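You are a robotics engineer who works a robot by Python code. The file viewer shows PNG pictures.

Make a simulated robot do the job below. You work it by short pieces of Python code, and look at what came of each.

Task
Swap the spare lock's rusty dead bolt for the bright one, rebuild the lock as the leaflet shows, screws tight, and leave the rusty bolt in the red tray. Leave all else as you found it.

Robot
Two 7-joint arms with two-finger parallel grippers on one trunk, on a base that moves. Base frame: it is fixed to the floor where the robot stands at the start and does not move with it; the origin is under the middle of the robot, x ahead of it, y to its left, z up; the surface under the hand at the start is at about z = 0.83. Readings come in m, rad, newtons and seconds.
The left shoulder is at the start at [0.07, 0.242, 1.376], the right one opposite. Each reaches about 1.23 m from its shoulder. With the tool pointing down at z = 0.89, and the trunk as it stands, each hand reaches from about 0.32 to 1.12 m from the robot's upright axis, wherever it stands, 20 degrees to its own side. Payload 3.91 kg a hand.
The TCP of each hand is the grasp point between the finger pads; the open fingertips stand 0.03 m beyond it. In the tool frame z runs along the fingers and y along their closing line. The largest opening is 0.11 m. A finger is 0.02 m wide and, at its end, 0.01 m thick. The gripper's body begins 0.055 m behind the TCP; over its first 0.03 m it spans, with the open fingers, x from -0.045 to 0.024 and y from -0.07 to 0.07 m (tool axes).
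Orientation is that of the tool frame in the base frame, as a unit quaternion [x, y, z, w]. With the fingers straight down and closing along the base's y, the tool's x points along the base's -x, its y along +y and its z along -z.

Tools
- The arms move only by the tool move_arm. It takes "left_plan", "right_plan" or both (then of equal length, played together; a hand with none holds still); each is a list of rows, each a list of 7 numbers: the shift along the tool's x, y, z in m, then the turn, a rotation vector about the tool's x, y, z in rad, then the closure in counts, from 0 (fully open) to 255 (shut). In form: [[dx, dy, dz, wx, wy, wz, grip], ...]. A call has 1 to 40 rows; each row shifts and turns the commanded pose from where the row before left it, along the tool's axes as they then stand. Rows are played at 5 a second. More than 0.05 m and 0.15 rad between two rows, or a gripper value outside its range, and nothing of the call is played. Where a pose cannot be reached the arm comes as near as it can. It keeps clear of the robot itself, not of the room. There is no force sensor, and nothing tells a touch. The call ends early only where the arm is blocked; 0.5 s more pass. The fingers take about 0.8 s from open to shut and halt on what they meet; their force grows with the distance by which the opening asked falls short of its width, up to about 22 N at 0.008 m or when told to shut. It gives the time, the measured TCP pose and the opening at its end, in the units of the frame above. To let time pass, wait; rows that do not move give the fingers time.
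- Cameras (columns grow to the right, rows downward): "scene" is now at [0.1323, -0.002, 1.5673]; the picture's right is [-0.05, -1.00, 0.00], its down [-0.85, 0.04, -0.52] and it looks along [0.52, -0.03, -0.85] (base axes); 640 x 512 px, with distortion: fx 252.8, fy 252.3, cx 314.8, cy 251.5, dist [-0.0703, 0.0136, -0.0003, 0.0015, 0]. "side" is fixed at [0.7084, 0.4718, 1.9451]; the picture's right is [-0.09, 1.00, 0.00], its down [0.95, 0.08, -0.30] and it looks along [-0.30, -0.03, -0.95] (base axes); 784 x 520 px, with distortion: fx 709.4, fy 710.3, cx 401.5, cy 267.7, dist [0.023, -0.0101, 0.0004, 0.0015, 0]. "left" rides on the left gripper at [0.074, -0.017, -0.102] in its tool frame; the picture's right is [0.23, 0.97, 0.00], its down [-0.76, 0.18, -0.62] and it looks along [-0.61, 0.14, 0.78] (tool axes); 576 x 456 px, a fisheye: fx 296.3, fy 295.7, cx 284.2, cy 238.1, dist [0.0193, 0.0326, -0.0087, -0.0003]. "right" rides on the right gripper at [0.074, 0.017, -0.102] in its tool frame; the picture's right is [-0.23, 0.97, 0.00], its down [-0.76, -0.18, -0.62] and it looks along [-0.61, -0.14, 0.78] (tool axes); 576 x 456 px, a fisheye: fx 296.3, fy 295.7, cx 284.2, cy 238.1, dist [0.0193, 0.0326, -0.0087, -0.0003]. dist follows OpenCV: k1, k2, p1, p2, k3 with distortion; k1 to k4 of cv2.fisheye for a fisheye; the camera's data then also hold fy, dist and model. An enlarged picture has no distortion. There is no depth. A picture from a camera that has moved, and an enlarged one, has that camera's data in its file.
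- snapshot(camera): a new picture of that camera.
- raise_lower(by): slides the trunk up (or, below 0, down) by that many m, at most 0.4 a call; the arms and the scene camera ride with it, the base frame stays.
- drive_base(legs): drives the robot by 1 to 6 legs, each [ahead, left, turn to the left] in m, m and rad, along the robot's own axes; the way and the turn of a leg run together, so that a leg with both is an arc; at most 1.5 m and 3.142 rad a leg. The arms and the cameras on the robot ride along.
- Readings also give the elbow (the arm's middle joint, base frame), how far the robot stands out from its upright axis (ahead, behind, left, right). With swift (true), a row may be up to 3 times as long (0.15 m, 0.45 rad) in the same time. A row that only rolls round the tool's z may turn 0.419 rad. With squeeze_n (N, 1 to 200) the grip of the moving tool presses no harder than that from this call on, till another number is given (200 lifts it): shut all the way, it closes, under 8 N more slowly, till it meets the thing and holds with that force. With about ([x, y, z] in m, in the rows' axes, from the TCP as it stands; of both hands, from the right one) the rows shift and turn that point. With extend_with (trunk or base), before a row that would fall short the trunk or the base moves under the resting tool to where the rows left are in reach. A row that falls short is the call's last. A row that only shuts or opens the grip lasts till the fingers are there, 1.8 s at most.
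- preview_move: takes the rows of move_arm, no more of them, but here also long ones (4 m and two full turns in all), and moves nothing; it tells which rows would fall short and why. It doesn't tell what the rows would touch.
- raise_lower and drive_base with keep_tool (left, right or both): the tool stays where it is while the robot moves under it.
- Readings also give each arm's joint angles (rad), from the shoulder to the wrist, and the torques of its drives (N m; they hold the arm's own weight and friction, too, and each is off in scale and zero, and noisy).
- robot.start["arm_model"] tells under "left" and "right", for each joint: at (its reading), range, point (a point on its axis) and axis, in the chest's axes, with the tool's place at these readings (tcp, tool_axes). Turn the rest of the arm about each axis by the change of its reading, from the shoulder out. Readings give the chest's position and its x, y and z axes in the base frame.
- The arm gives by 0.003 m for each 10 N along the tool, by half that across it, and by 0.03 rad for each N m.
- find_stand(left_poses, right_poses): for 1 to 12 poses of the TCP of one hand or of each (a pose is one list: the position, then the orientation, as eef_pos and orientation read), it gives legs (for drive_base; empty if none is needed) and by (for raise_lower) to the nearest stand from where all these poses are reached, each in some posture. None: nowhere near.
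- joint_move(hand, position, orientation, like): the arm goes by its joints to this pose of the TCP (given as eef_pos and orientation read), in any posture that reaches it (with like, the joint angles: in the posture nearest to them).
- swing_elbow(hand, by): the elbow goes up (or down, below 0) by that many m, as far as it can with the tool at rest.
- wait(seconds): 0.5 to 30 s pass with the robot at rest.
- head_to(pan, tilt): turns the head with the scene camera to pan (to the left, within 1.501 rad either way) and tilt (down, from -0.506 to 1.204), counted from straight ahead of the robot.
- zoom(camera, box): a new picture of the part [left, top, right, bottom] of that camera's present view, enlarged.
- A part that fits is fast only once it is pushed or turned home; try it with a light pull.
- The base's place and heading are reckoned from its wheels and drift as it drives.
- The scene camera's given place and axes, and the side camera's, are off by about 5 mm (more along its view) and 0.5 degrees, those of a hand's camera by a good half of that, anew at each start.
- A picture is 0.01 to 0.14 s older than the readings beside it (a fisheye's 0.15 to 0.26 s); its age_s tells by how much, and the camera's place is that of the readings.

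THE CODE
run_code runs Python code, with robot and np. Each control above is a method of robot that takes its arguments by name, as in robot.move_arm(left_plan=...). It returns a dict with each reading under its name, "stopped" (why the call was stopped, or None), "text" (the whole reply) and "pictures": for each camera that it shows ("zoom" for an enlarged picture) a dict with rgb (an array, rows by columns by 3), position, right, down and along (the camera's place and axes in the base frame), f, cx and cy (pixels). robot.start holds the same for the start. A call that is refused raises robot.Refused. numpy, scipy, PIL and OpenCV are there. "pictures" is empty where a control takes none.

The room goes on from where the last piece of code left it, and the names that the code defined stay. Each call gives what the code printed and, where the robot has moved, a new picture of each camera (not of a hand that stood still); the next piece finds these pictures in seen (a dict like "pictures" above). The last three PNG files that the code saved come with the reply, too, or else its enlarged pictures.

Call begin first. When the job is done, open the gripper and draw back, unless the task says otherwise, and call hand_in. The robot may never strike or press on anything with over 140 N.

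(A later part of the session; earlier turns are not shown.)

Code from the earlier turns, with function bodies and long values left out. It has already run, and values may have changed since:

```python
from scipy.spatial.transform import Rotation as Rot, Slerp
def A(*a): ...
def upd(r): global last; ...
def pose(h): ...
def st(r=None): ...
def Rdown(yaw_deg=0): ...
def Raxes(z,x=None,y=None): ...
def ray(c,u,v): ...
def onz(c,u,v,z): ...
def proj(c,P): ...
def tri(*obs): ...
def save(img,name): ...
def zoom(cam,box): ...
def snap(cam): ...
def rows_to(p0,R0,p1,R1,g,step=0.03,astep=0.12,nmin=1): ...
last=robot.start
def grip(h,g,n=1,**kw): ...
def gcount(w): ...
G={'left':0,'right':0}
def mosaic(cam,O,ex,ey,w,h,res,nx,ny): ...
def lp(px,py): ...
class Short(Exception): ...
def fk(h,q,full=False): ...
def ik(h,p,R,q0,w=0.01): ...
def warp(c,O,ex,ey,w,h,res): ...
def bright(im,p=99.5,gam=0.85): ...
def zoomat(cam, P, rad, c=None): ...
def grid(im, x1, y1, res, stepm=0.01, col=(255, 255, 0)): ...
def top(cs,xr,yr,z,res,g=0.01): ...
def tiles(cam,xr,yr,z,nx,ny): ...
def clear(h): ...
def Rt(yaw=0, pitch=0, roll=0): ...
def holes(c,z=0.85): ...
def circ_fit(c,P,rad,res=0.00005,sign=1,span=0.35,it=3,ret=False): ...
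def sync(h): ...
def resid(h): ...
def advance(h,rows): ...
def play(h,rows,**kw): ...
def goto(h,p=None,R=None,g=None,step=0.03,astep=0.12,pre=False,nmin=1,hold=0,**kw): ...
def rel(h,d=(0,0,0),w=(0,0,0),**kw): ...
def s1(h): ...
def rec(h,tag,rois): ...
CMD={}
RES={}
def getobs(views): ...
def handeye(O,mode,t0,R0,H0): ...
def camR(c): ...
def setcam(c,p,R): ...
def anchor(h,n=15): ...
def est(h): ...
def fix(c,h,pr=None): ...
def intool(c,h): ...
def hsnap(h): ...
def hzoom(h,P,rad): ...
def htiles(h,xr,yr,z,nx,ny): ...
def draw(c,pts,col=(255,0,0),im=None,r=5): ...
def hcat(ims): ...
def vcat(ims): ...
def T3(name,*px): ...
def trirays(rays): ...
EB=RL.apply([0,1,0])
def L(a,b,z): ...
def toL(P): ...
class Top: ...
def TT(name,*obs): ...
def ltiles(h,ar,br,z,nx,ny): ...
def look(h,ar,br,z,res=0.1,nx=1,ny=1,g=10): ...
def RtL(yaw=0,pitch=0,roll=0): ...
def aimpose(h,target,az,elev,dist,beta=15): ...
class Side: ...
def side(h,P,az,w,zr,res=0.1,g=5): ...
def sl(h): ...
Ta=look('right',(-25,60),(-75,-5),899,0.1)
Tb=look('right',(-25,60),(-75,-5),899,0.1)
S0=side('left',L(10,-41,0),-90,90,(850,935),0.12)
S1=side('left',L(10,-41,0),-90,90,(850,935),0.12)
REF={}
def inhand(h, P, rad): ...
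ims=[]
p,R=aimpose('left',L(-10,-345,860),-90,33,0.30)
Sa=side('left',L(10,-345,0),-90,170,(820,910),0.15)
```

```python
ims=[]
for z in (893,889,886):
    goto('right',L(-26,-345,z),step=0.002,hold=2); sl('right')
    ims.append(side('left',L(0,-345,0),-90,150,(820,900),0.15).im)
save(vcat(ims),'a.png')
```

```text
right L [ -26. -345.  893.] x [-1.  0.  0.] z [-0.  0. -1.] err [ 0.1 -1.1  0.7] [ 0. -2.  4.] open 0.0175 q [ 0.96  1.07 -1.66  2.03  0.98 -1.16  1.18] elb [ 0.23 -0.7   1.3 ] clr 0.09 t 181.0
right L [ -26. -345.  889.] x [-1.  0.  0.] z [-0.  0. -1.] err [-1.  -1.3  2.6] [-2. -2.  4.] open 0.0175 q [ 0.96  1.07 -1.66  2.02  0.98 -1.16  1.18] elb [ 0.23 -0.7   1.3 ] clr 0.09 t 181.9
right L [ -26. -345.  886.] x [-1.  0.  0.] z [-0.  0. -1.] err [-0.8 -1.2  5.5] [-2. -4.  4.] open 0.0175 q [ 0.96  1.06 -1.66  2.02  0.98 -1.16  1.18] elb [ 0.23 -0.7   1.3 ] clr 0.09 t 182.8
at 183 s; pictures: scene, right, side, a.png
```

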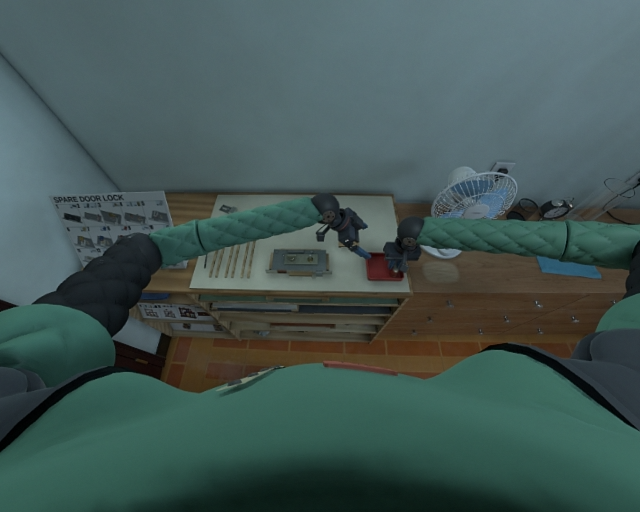

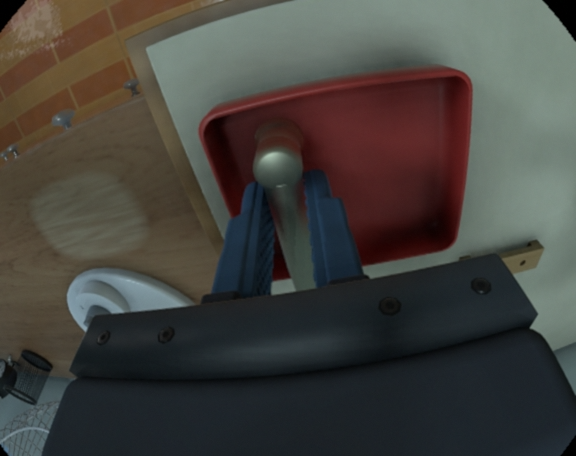

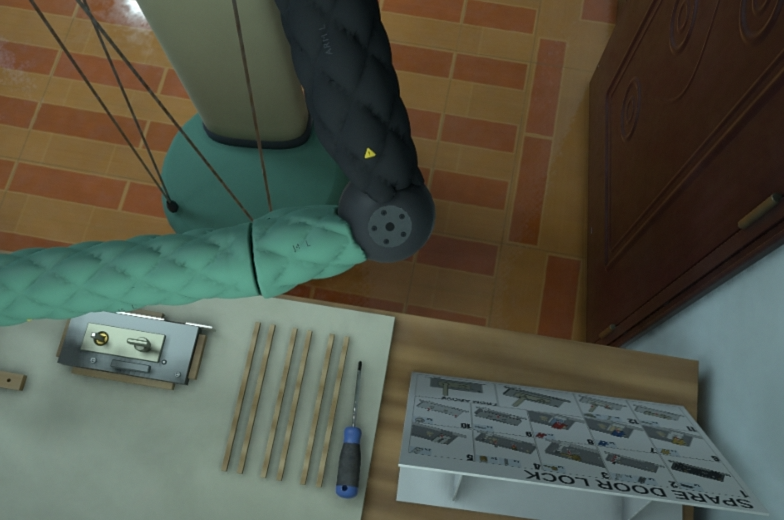

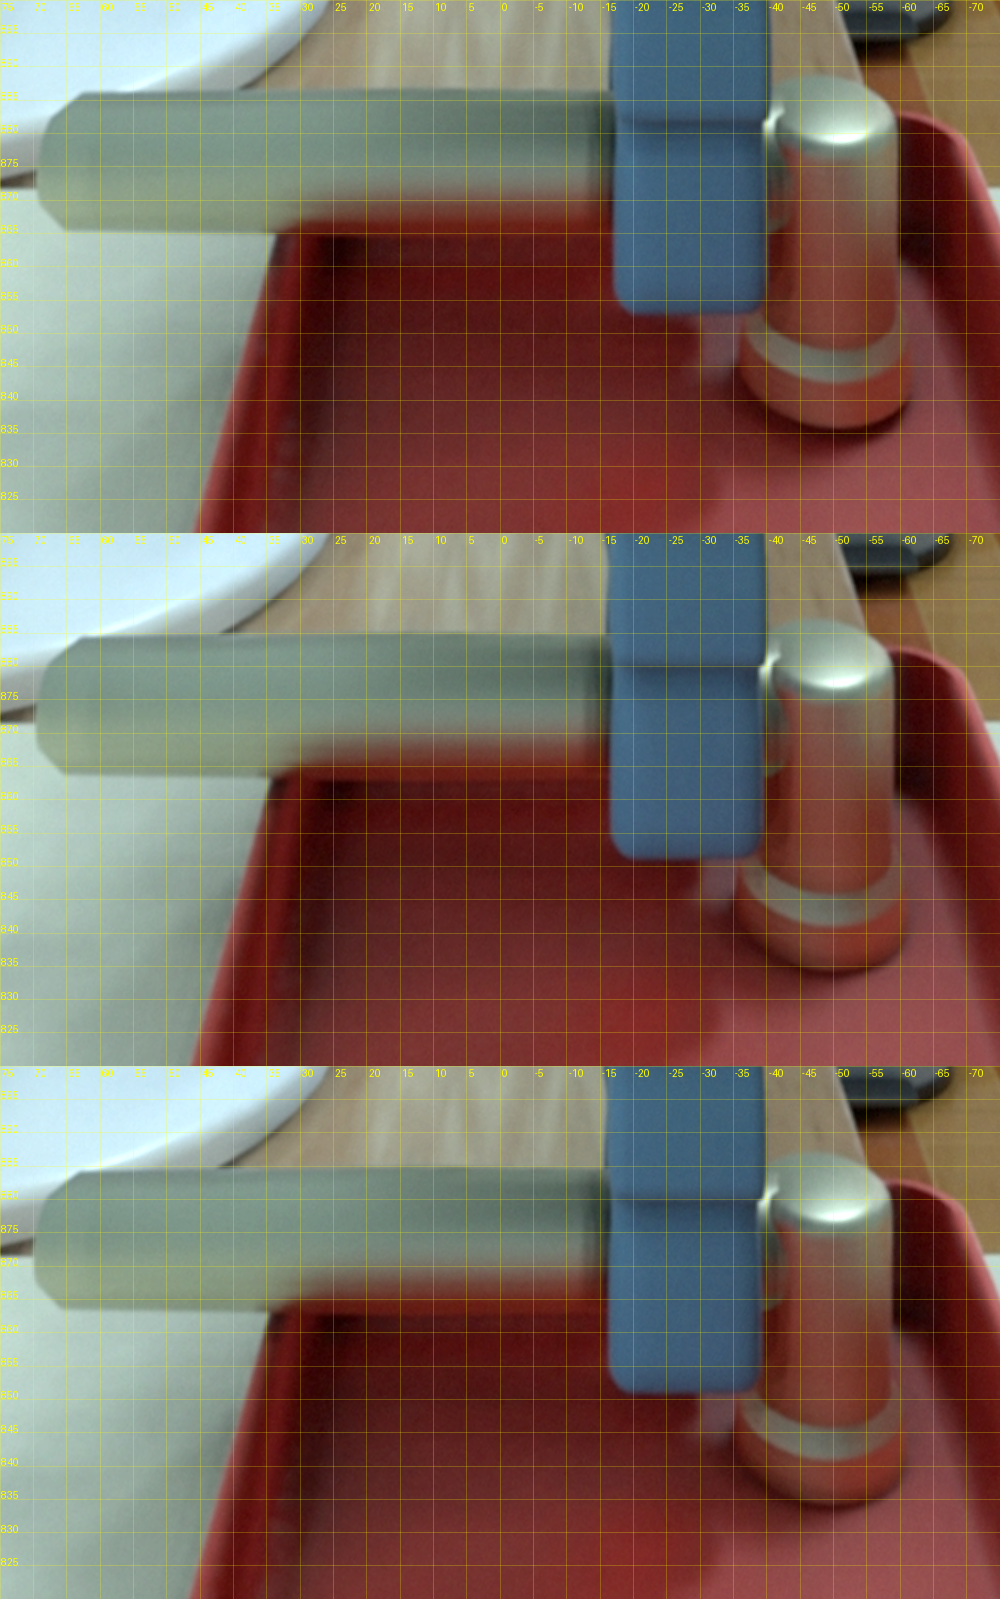

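```python
LIB11=r'''
def turn_about(h,P,axis,deg,d=(0,0,0),astep=0.03,hold=1,g=None):
    p0,R0=CMD[h]; axis=np.array(axis,float); axis/=np.linalg.norm(axis); n=max(1,int(np.ceil(abs(np.radians(deg))/astep)))
    if g is not None: G[h]=g
    rows=[]; p,R=p0,R0
    for i in range(1,n+1):
        Q=Rot.from_rotvec(axis*np.radians(deg)*i/n); p1=P+Q.apply(p0-P)+np.array(d)*i/n; R1=Q*R0
        rows.append([*map(float,R.inv().apply(p1-p)),*map(float,(R.inv()*R1).as_rotvec()),float(G[h])]); p,R=p1,R1
    return play(h,rows+[[0,0,0,0,0,0,float(G[h])]]*hold)
'''
open('lib11.py','w').write(LIB11); exec(LIB11)
goto('right',L(-26,-345,890.7),step=0.002,hold=1); sl('right')
ims=[]
for d in (2,1.5):
    turn_about('right',L(-36,-345,842),EB,d,astep=0.01); sl('right')
    ims.append(side('left',L(0,-345,0),-90,150,(820,900),0.15).im)
save(vcat(ims),'a.png')
```

```text
right L [ -26.  -345.   890.7] x [-1.  0.  0.] z [-0.  0. -1.] err [ 1.  -0.8  2.7] [ 0. -4.  4.] open 0.0175 q [ 0.96  1.07 -1.66  2.02  0.98 -1.16  1.18] elb [ 0.23 -0.7   1.31] clr 0.09 t 183.7
right L [ -24.3 -345.   890.3] x [-0.999  0.     0.035] z [-0.035  0.    -0.999] err [-1.1 -2.1  2.4] [ 3. -3.  2.] open 0.0174 q [ 0.96  1.06 -1.66  2.01  1.03 -1.18  1.15] elb [ 0.23 -0.7   1.3 ] clr 0.08 t 184.8
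right L [ -23. -345.  890.] x [-0.998  0.     0.061] z [-0.061  0.    -0.998] err [-0.1 -0.8  2.4] [ 4. -7.  0.] open 0.0174 q [ 0.97  1.06 -1.66  2.    1.06 -1.18  1.14] elb [ 0.23 -0.69  1.3 ] clr 0.08 t 185.8
at 186 s; pictures: scene, right, side, a.png
```

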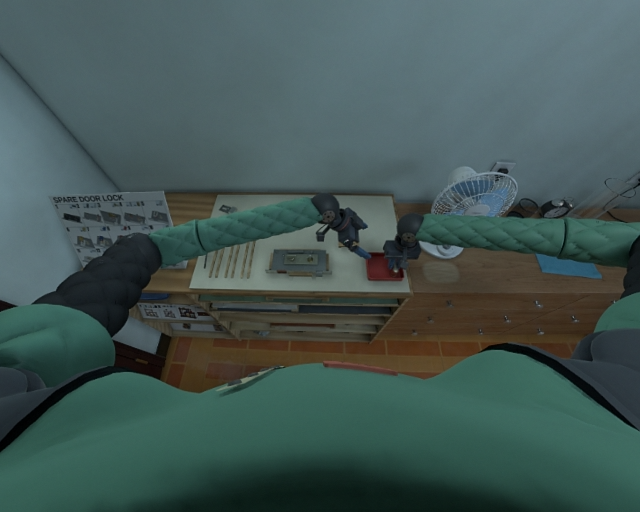

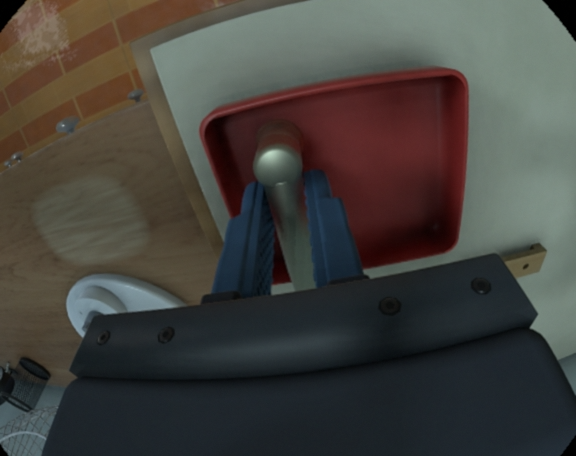

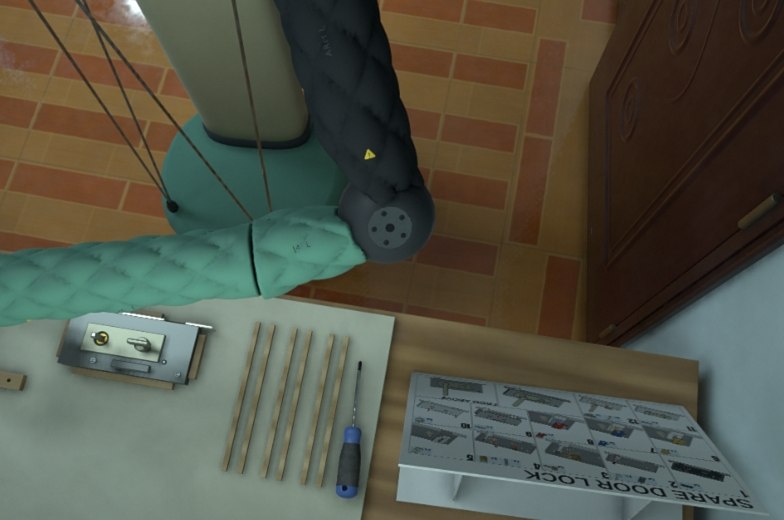

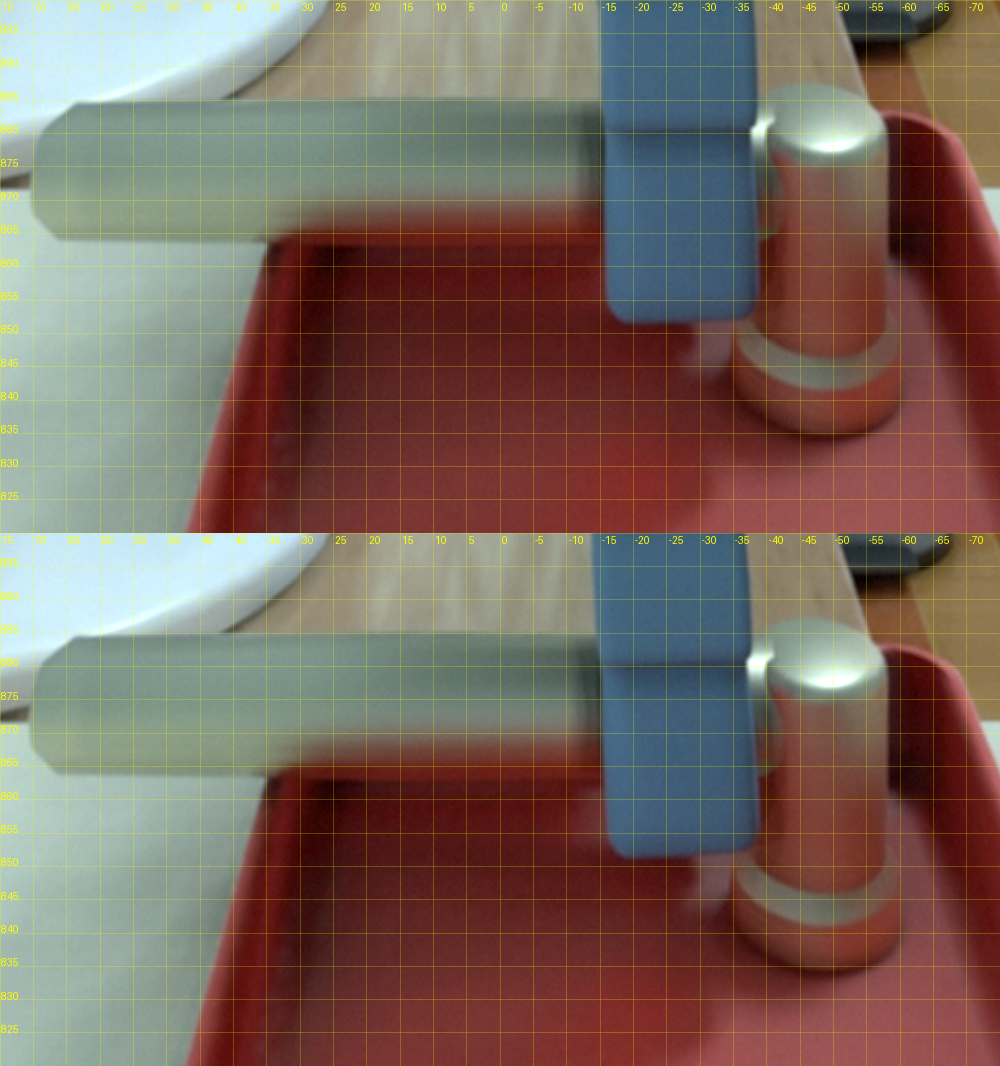

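```python
turn_about('right',L(-36,-345,842),EB,-3.5,astep=0.01); sl('right')
goto('right',L(-25.5,-345,891.5),step=0.002,hold=1)
S0=side('left',L(0,-345,0),-90,150,(820,900),0.15)
grip('right',gcount(0.03),n=4); 
S1=side('left',L(0,-345,0),-90,150,(820,900),0.15)
save(vcat([S0.im,S1.im]),'a.png')
z=inhand('right',A(0.02,0,0.025),0.035); save(hcat([bright(REF['handle']['rgb']),bright(z['rgb'])]),'b.png')
```

```text
right L [ -26.  -345.   890.7] x [-1.  0.  0.] z [-0.  0. -1.] err [ 1.4 -2.2  1.5] [ 2.  6. -2.] open 0.0175 q [ 0.96  1.07 -1.66  2.02  0.99 -1.16  1.17] elb [ 0.23 -0.7   1.31] clr 0.08 t 187.5
opening 0.0295
at 189 s; pictures: scene, right, side, a.png, b.png
```

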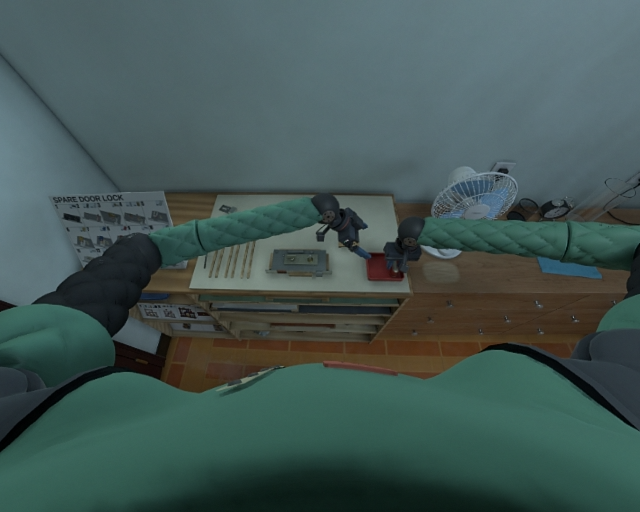

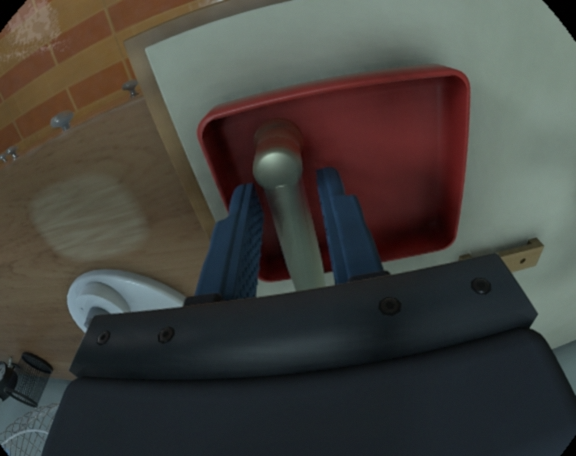

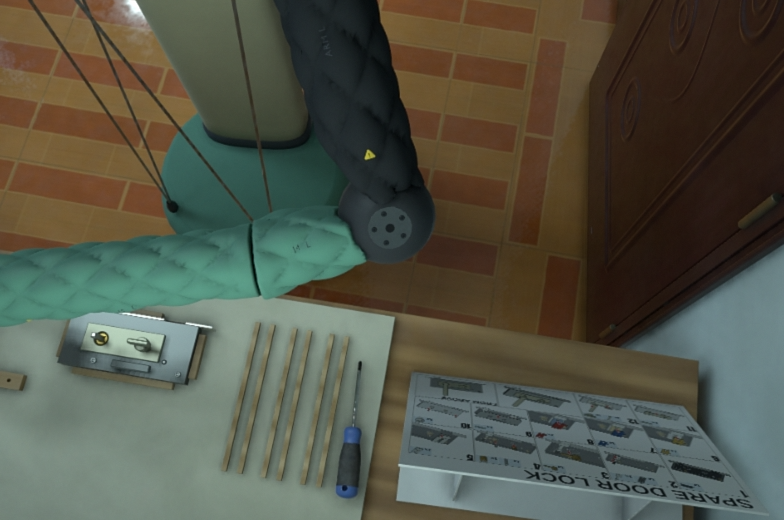

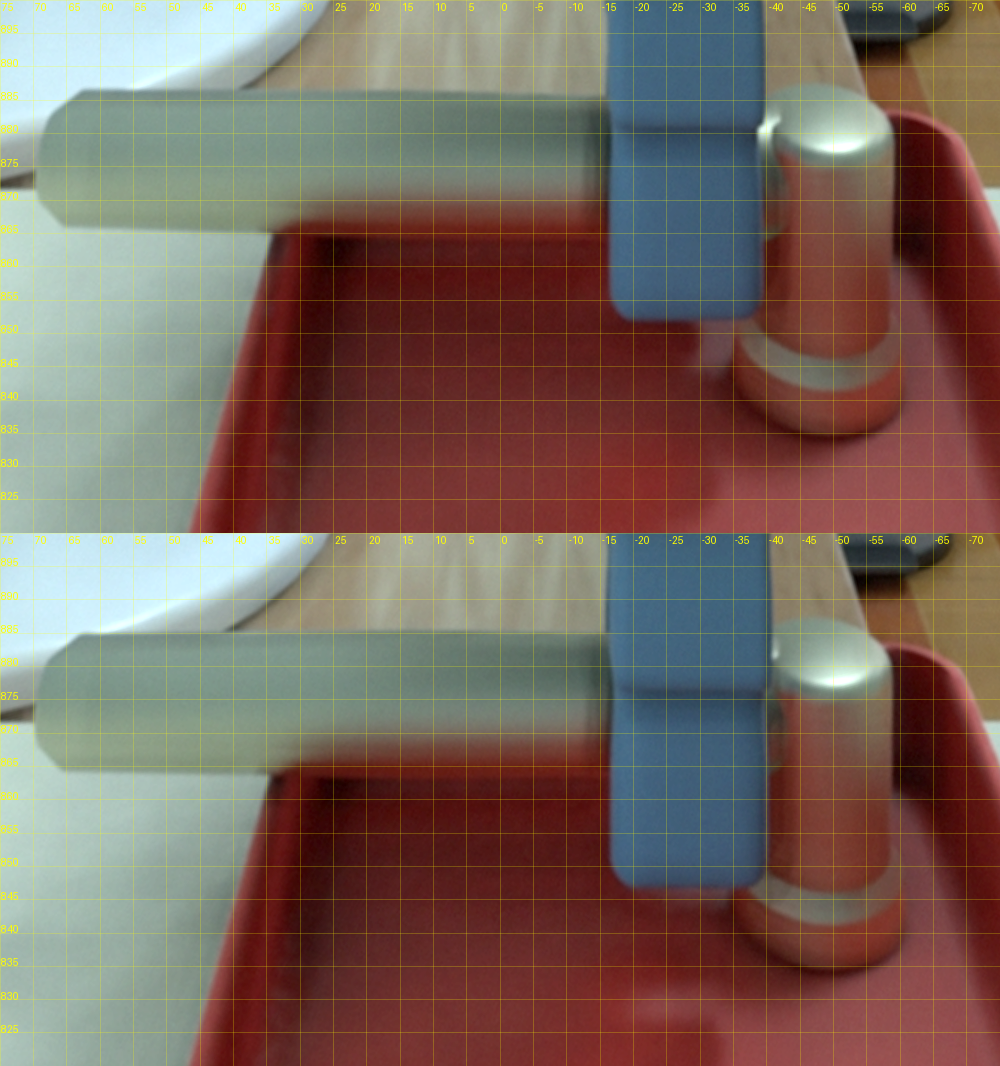

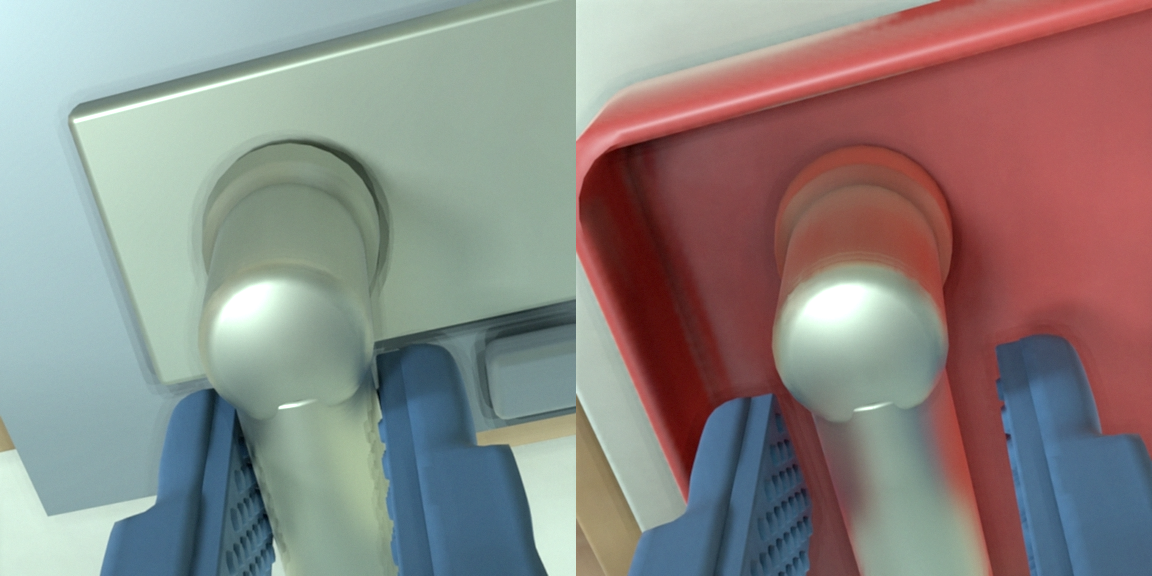

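```python
REF['handle_rest']=CMD['right']
goto('right',L(-25.5,-345,960),step=0.01); goto('right',L(-25.5,-335,1020),g=0)
goto('left',L(0,-50,1030),RtL(-90,15)); goto('left',L(-1,27,975),RtL(-90),g=gcount(0.035),hold=2); sl('left')
p,R=aimpose('right',L(0,27,880),55,25,0.30); print(toL(p))
goto('right',L(-60,-200,1030),R); goto('right',p,R,hold=2); sl('right')
Ta=look('left',(-30,30),(-10,65),897,0.1)
Sa=side('right',L(-1,27,0),55,70,(850,910),0.1)
save(hcat([Ta.im,Sa.im]),'a.png')
```

```text
left L [ -1.  27. 975.] x [-0.  1. -0.] z [ 0. -0. -1.] err [-2.2  1.1  0.3] [0. 0. 2.] open 0.0347 q [ 1.06  0.64 -1.59  1.97  1.06 -1.44 -0.27] elb [0.39 0.53 1.25] clr 0.22 t 195.0
[ -71.8837 -101.8162  997.5182]
right L [ -71.9 -101.8  997.5] x [-0.369 -0.527 -0.766] z [ 0.439  0.628 -0.643] err [-1.1 -1.   2.2] [ 4.  1. -2.] open 0.1097 q [ 0.8   0.94 -1.59  2.28  0.16 -0.71  0.88] elb [ 0.24 -0.66  1.24] clr 0.19 t 198.9
at 199 s; pictures: scene, right, left, side, a.png
```

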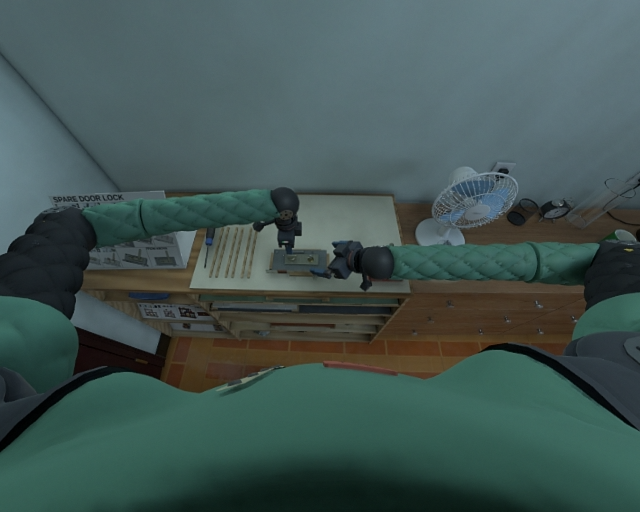

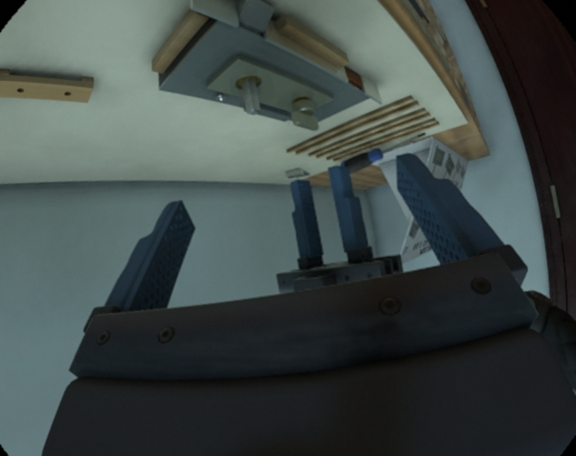

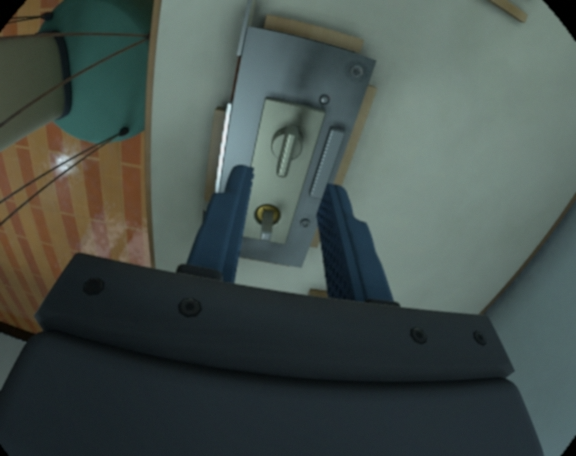

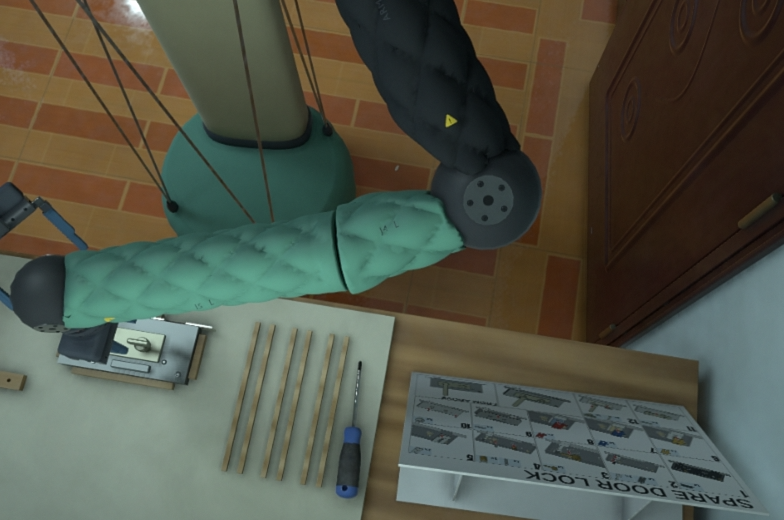

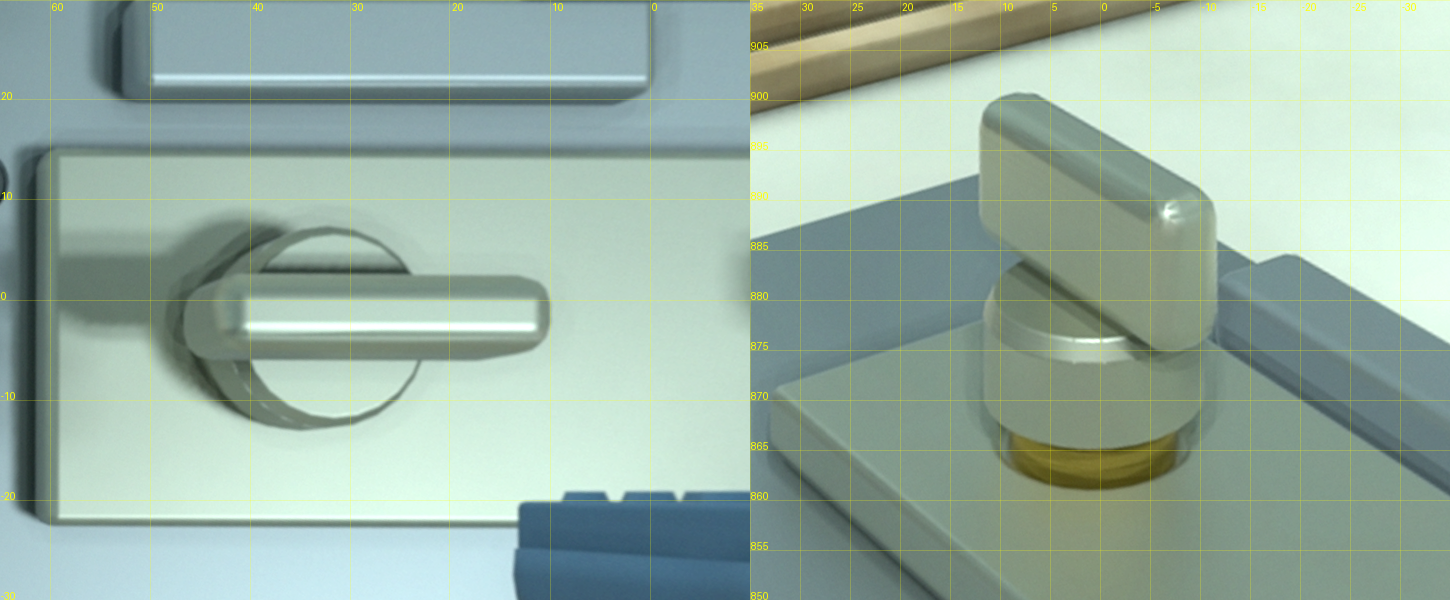

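```python
goto('left',L(-1.3,26.5,935),g=gcount(0.025),step=0.01)
goto('left',L(-1.3,26.5,913.5),step=0.005,hold=2); sl('left')
S0=side('right',L(-1,27,0),55,50,(855,925),0.1)
grip('left',255,n=3,squeeze_n=200); sl('left')
REF['turn']=inhand('left',A(0.0,0,0.035),0.03); REF['turn_pose']=CMD['left']
S1=side('right',L(-1,27,0),55,50,(855,925),0.1)
rel('left',[0,0,0.006],step=0.0015,hold=1); sl('left')
S2=side('right',L(-1,27,0),55,50,(855,925),0.1)
save(hcat([S0.im,S1.im,S2.im]),'a.png'); save(bright(REF['turn']['rgb']),'b.png')
```

```text
left L [ -1.3  26.5 913.5] x [-0.  1. -0.] z [ 0. -0. -1.] err [-0.6 -1.  -1.2] [0. 0. 2.] open 0.0246 q [ 1.01  0.61 -1.63  1.89  1.   -1.37 -0.29] elb [0.38 0.53 1.23] clr 0.21 t 201.8
opening 0.007
left L [ -1.3  26.5 913.5] x [-0.  1. -0.] z [ 0. -0. -1.] err [-0.4 -0.8 -1.5] [3. 0. 2.] open 0.007 q [ 1.01  0.61 -1.63  1.89  1.   -1.37 -0.29] elb [0.38 0.53 1.23] clr 0.21 t 203.0
left L [ -1.3  26.5 919.5] x [-0.  1. -0.] z [ 0. -0. -1.] err [ 0.  -0.5 -0.5] [3. 3. 2.] open 0.007 q [ 1.02  0.61 -1.63  1.9   1.01 -1.38 -0.29] elb [0.38 0.52 1.23] clr 0.21 t 204.1
at 204 s; pictures: scene, left, side, a.png, b.png
```

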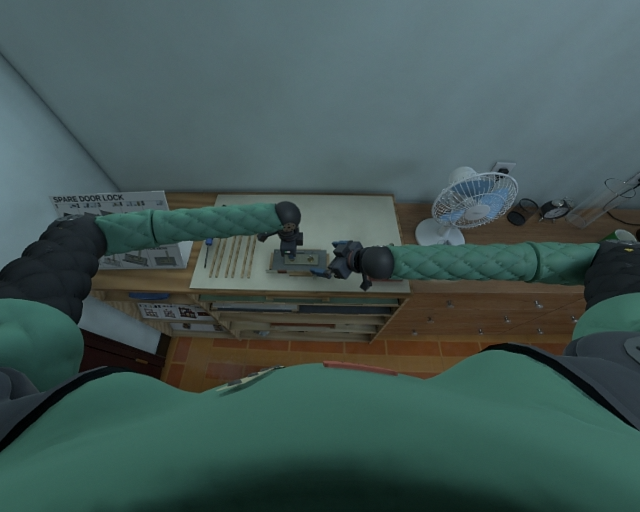

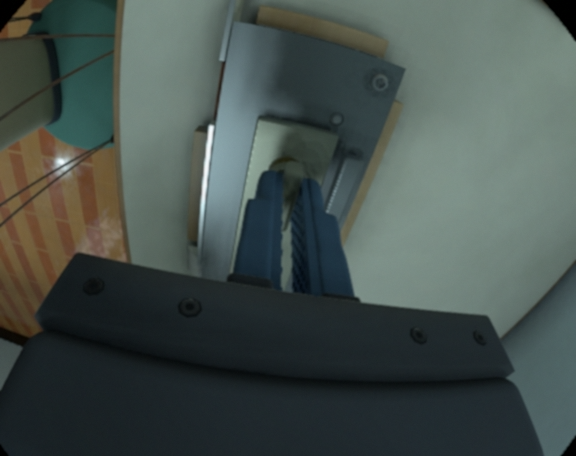

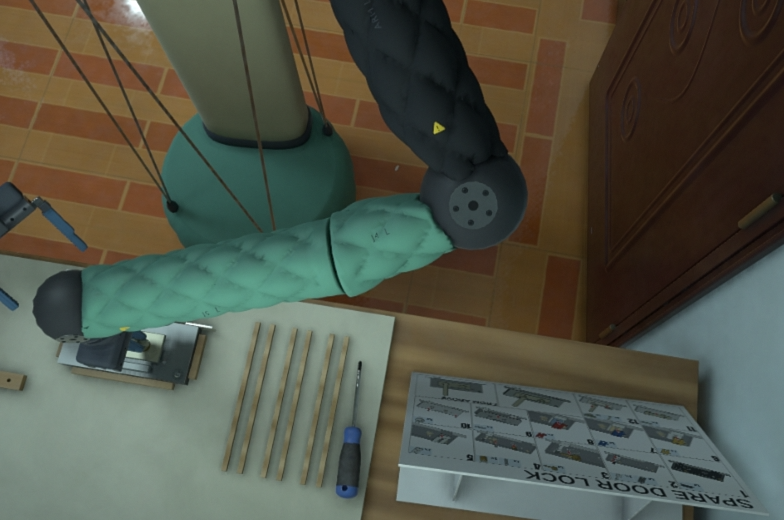

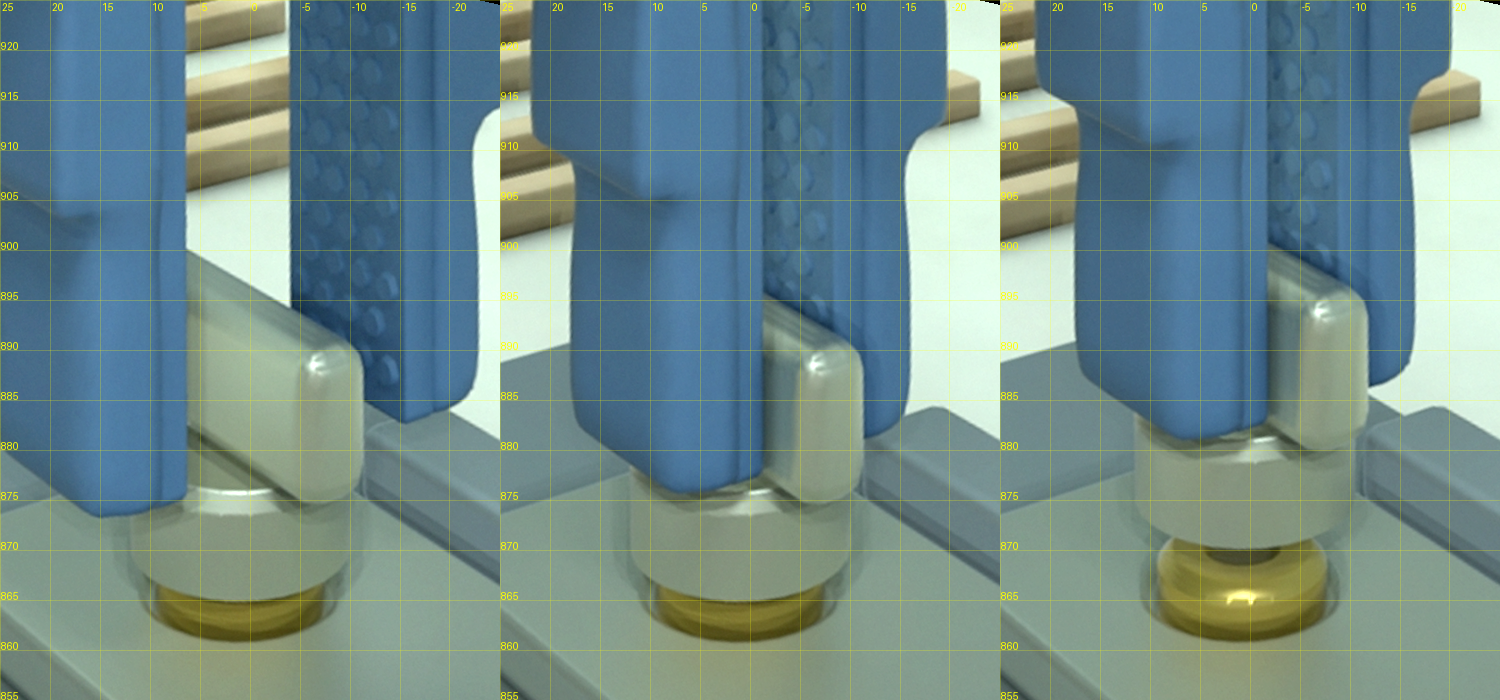

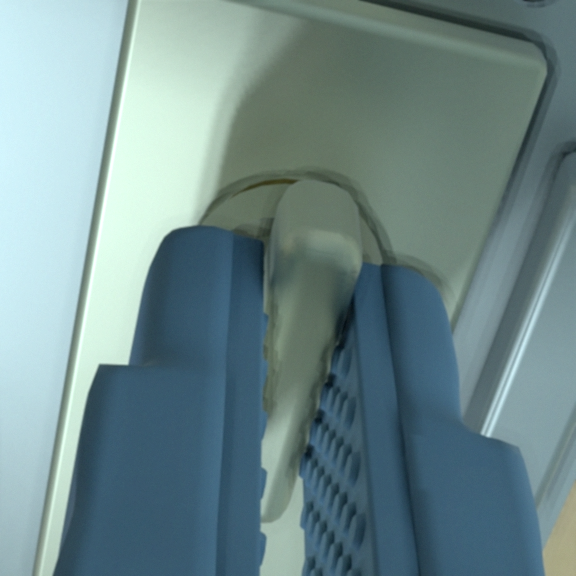

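```python
LIB12=r'''
def zerr(h): return float(resid(h)[2]*1000)
def touchdown(h,zmin,step=0.8,thr=1.7,base=None):
    # go down in steps until the reading stays above the command
    b=np.mean([r[2] for r in RES[h][-8:]])*1000 if base is None else base; log=[]
    while CMD[h][0][2]*1000-step>=zmin-1e-6:
        rel(h,[0,0,-step/1000],hold=1); log.append((round(CMD[h][0][2]*1000,1),round(zerr(h)-b,1)))
        if len(log)>1 and log[-1][1]>thr and log[-2][1]>thr-step: break
    print('base',round(b,1),log); return log
'''
open('lib12.py','w').write(LIB12); exec(LIB12)
rel('left',[0,0,0.012],step=0.003,hold=1)
S2=side('right',L(-1,27,0),55,50,(855,925),0.1)
rel('left',[0,0,0.02],step=0.01)
goto('left',L(120,135,951)); goto('left',L(120,135,887),step=0.01,hold=1); sl('left')
touchdown('left',876)
S3=side('right',L(120,135,0),55,70,(820,890),0.1)
save(hcat([S2.im,S3.im]),'a.png')
```

```text
left L [120. 135. 887.] x [-0.  1. -0.] z [ 0. -0. -1.] err [0.2 0.6 0.3] [ 2. -4.  2.] open 0.007 q [ 1.04  0.66 -1.58  1.62  1.11 -1.26 -0.61] elb [0.38 0.54 1.25] clr 0.14 t 209.5
base -0.3 [(np.float64(886.2), np.float64(1.7)), (np.float64(885.4), np.float64(2.0))]
at 211 s; pictures: scene, left, side, a.png
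```

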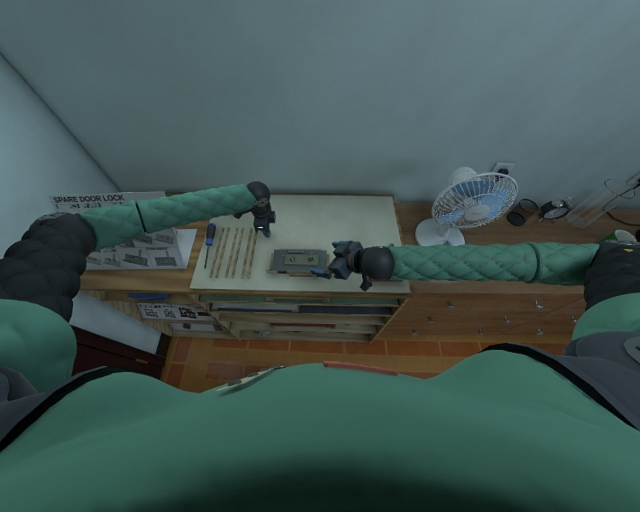

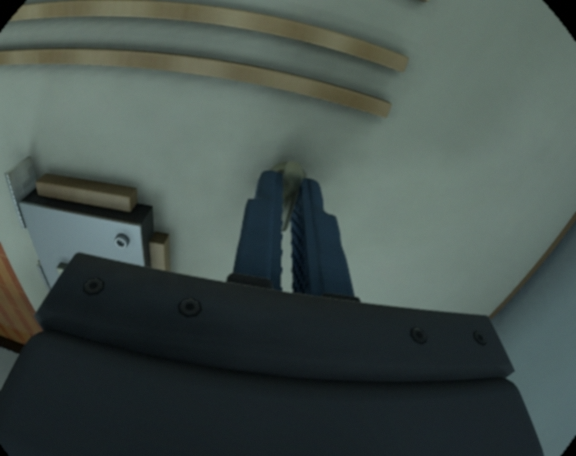

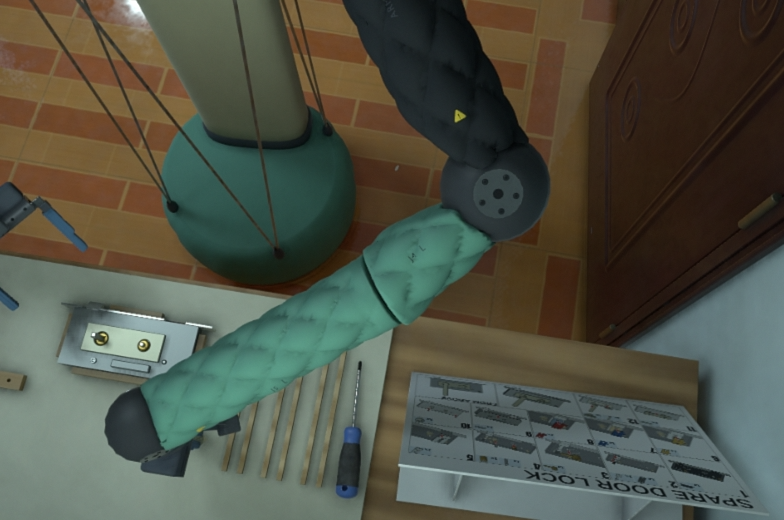

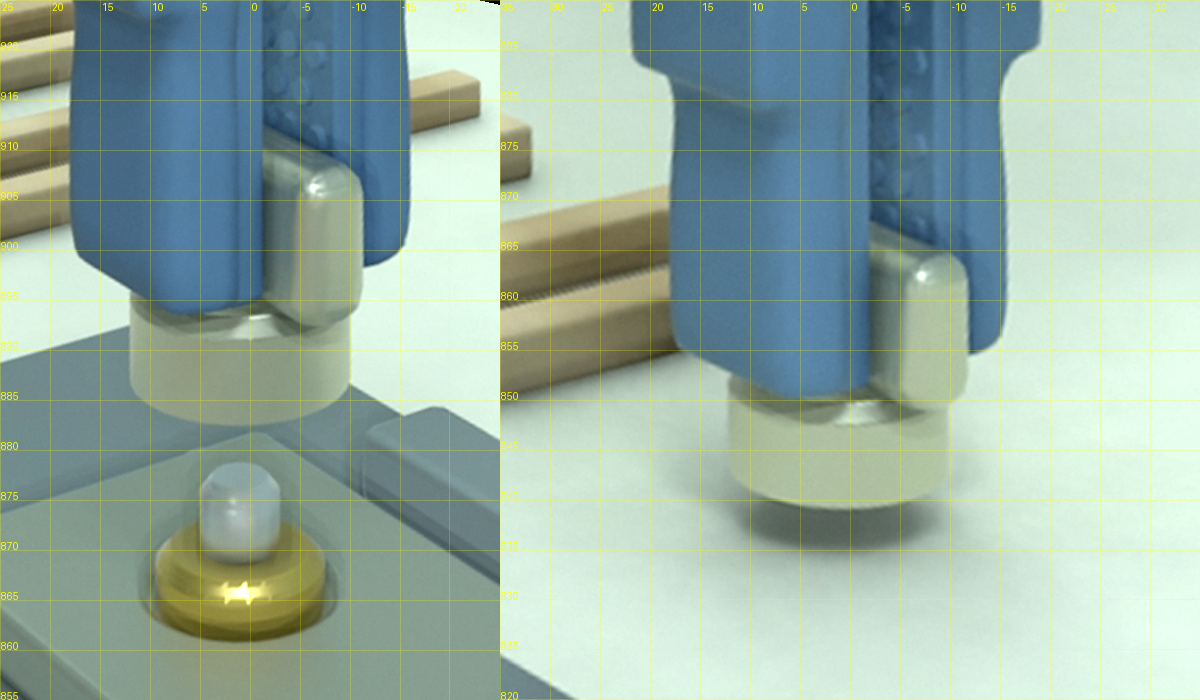

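```python
LIB12=r'''
def zerr(h): return float(resid(h)[2]*1000)
def jac(h):
    q=np.array(last[h+'_joint angles'],float); P,R=fk(h,q); J=np.zeros((6,7))
    for i in range(7):
        d=np.zeros(7); d[i]=1e-4; P1,R1=fk(h,q+d); J[:3,i]=(P1-P)/1e-4; J[3:,i]=(R1*R.inv()).as_rotvec()/1e-4
    return J
def tau(h): return np.array(last[h+'_joint torques'],float)
def fz(h,t0):
    j=jac(h)[2]; return float(-(j@(tau(h)-t0))/(j@j))   # upward force on the tool
def touchdown(h,zmin,step=0.8,fmax=5,emax=3.0,t0=None):
    t0=tau(h) if t0 is None else t0; log=[]
    while CMD[h][0][2]*1000-step>=zmin-1e-6:
        rel(h,[0,0,-step/1000],hold=1); log.append((round(float(CMD[h][0][2])*1000,1),round(zerr(h),1),round(fz(h,t0),1)))
        if log[-1][2]>fmax or log[-1][1]>emax: break
    print('z,err,F',log); return log
'''
open('lib12.py','w').write(LIB12); exec(LIB12)
touchdown('left',878,fmax=6,emax=4)
S3=side('right',L(120,135,0),55,70,(820,890),0.1); save(S3.im,'a.png')
```

```text
z,err,F [(884.6, 0.3, -1.3), (883.8, 1.1, -0.9), (883.0, 0.1, -1.3), (882.2, 0.4, -2.6), (881.4, 1.4, -0.8), (880.6, -0.1, -0.8), (879.8, 0.5, -0.5), (879.0, 1.3, -1.2), (878.2, 2.0, 2.0)]
at 216 s; pictures: scene, left, side, a.png
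```

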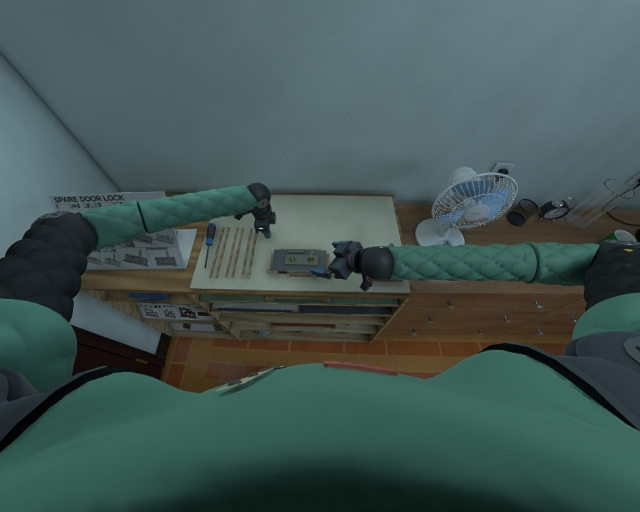

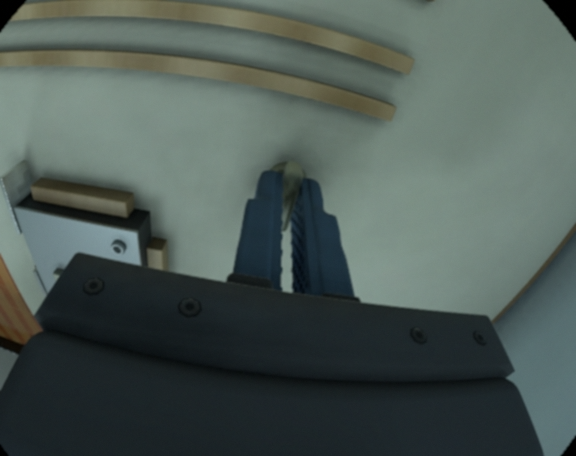

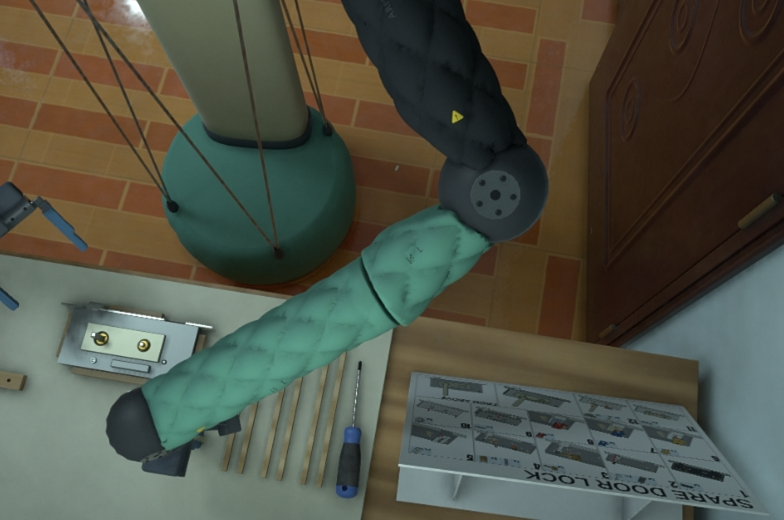

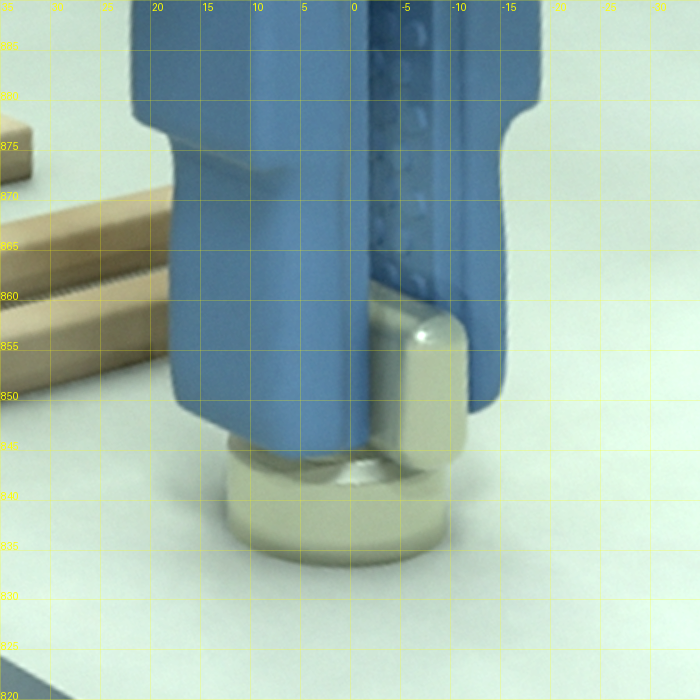

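```python
rel('left',[0,0,0.0006]); REF['turn_rest']=CMD['left']
grip('left',gcount(0.025),n=3)
z=inhand('left',A(0.0,0,0.035),0.03); save(hcat([bright(REF['turn']['rgb']),bright(z['rgb'])]),'b.png')
goto('left',L(120,135,960),step=0.015)
goto('left',L(0,-45,985),RtL(-90),g=0,hold=2); sl('left')
Ta=look('left',(-55,55),(-110,110),867,0.15,1,3); save(Ta.im,'a.png')
```

```text
opening 0.0248
left L [  0. -45. 985.] x [-0.  1.  0.] z [-0.  0. -1.] err [ 0.   1.  -1.1] [ 4. -1. -0.] open 0.11 q [ 1.07  0.51 -1.59  1.93  1.06 -1.48 -0.2 ] elb [0.42 0.47 1.24] clr 0.22 t 221.1
at 221 s; pictures: scene, left, side, b.png, a.png
```

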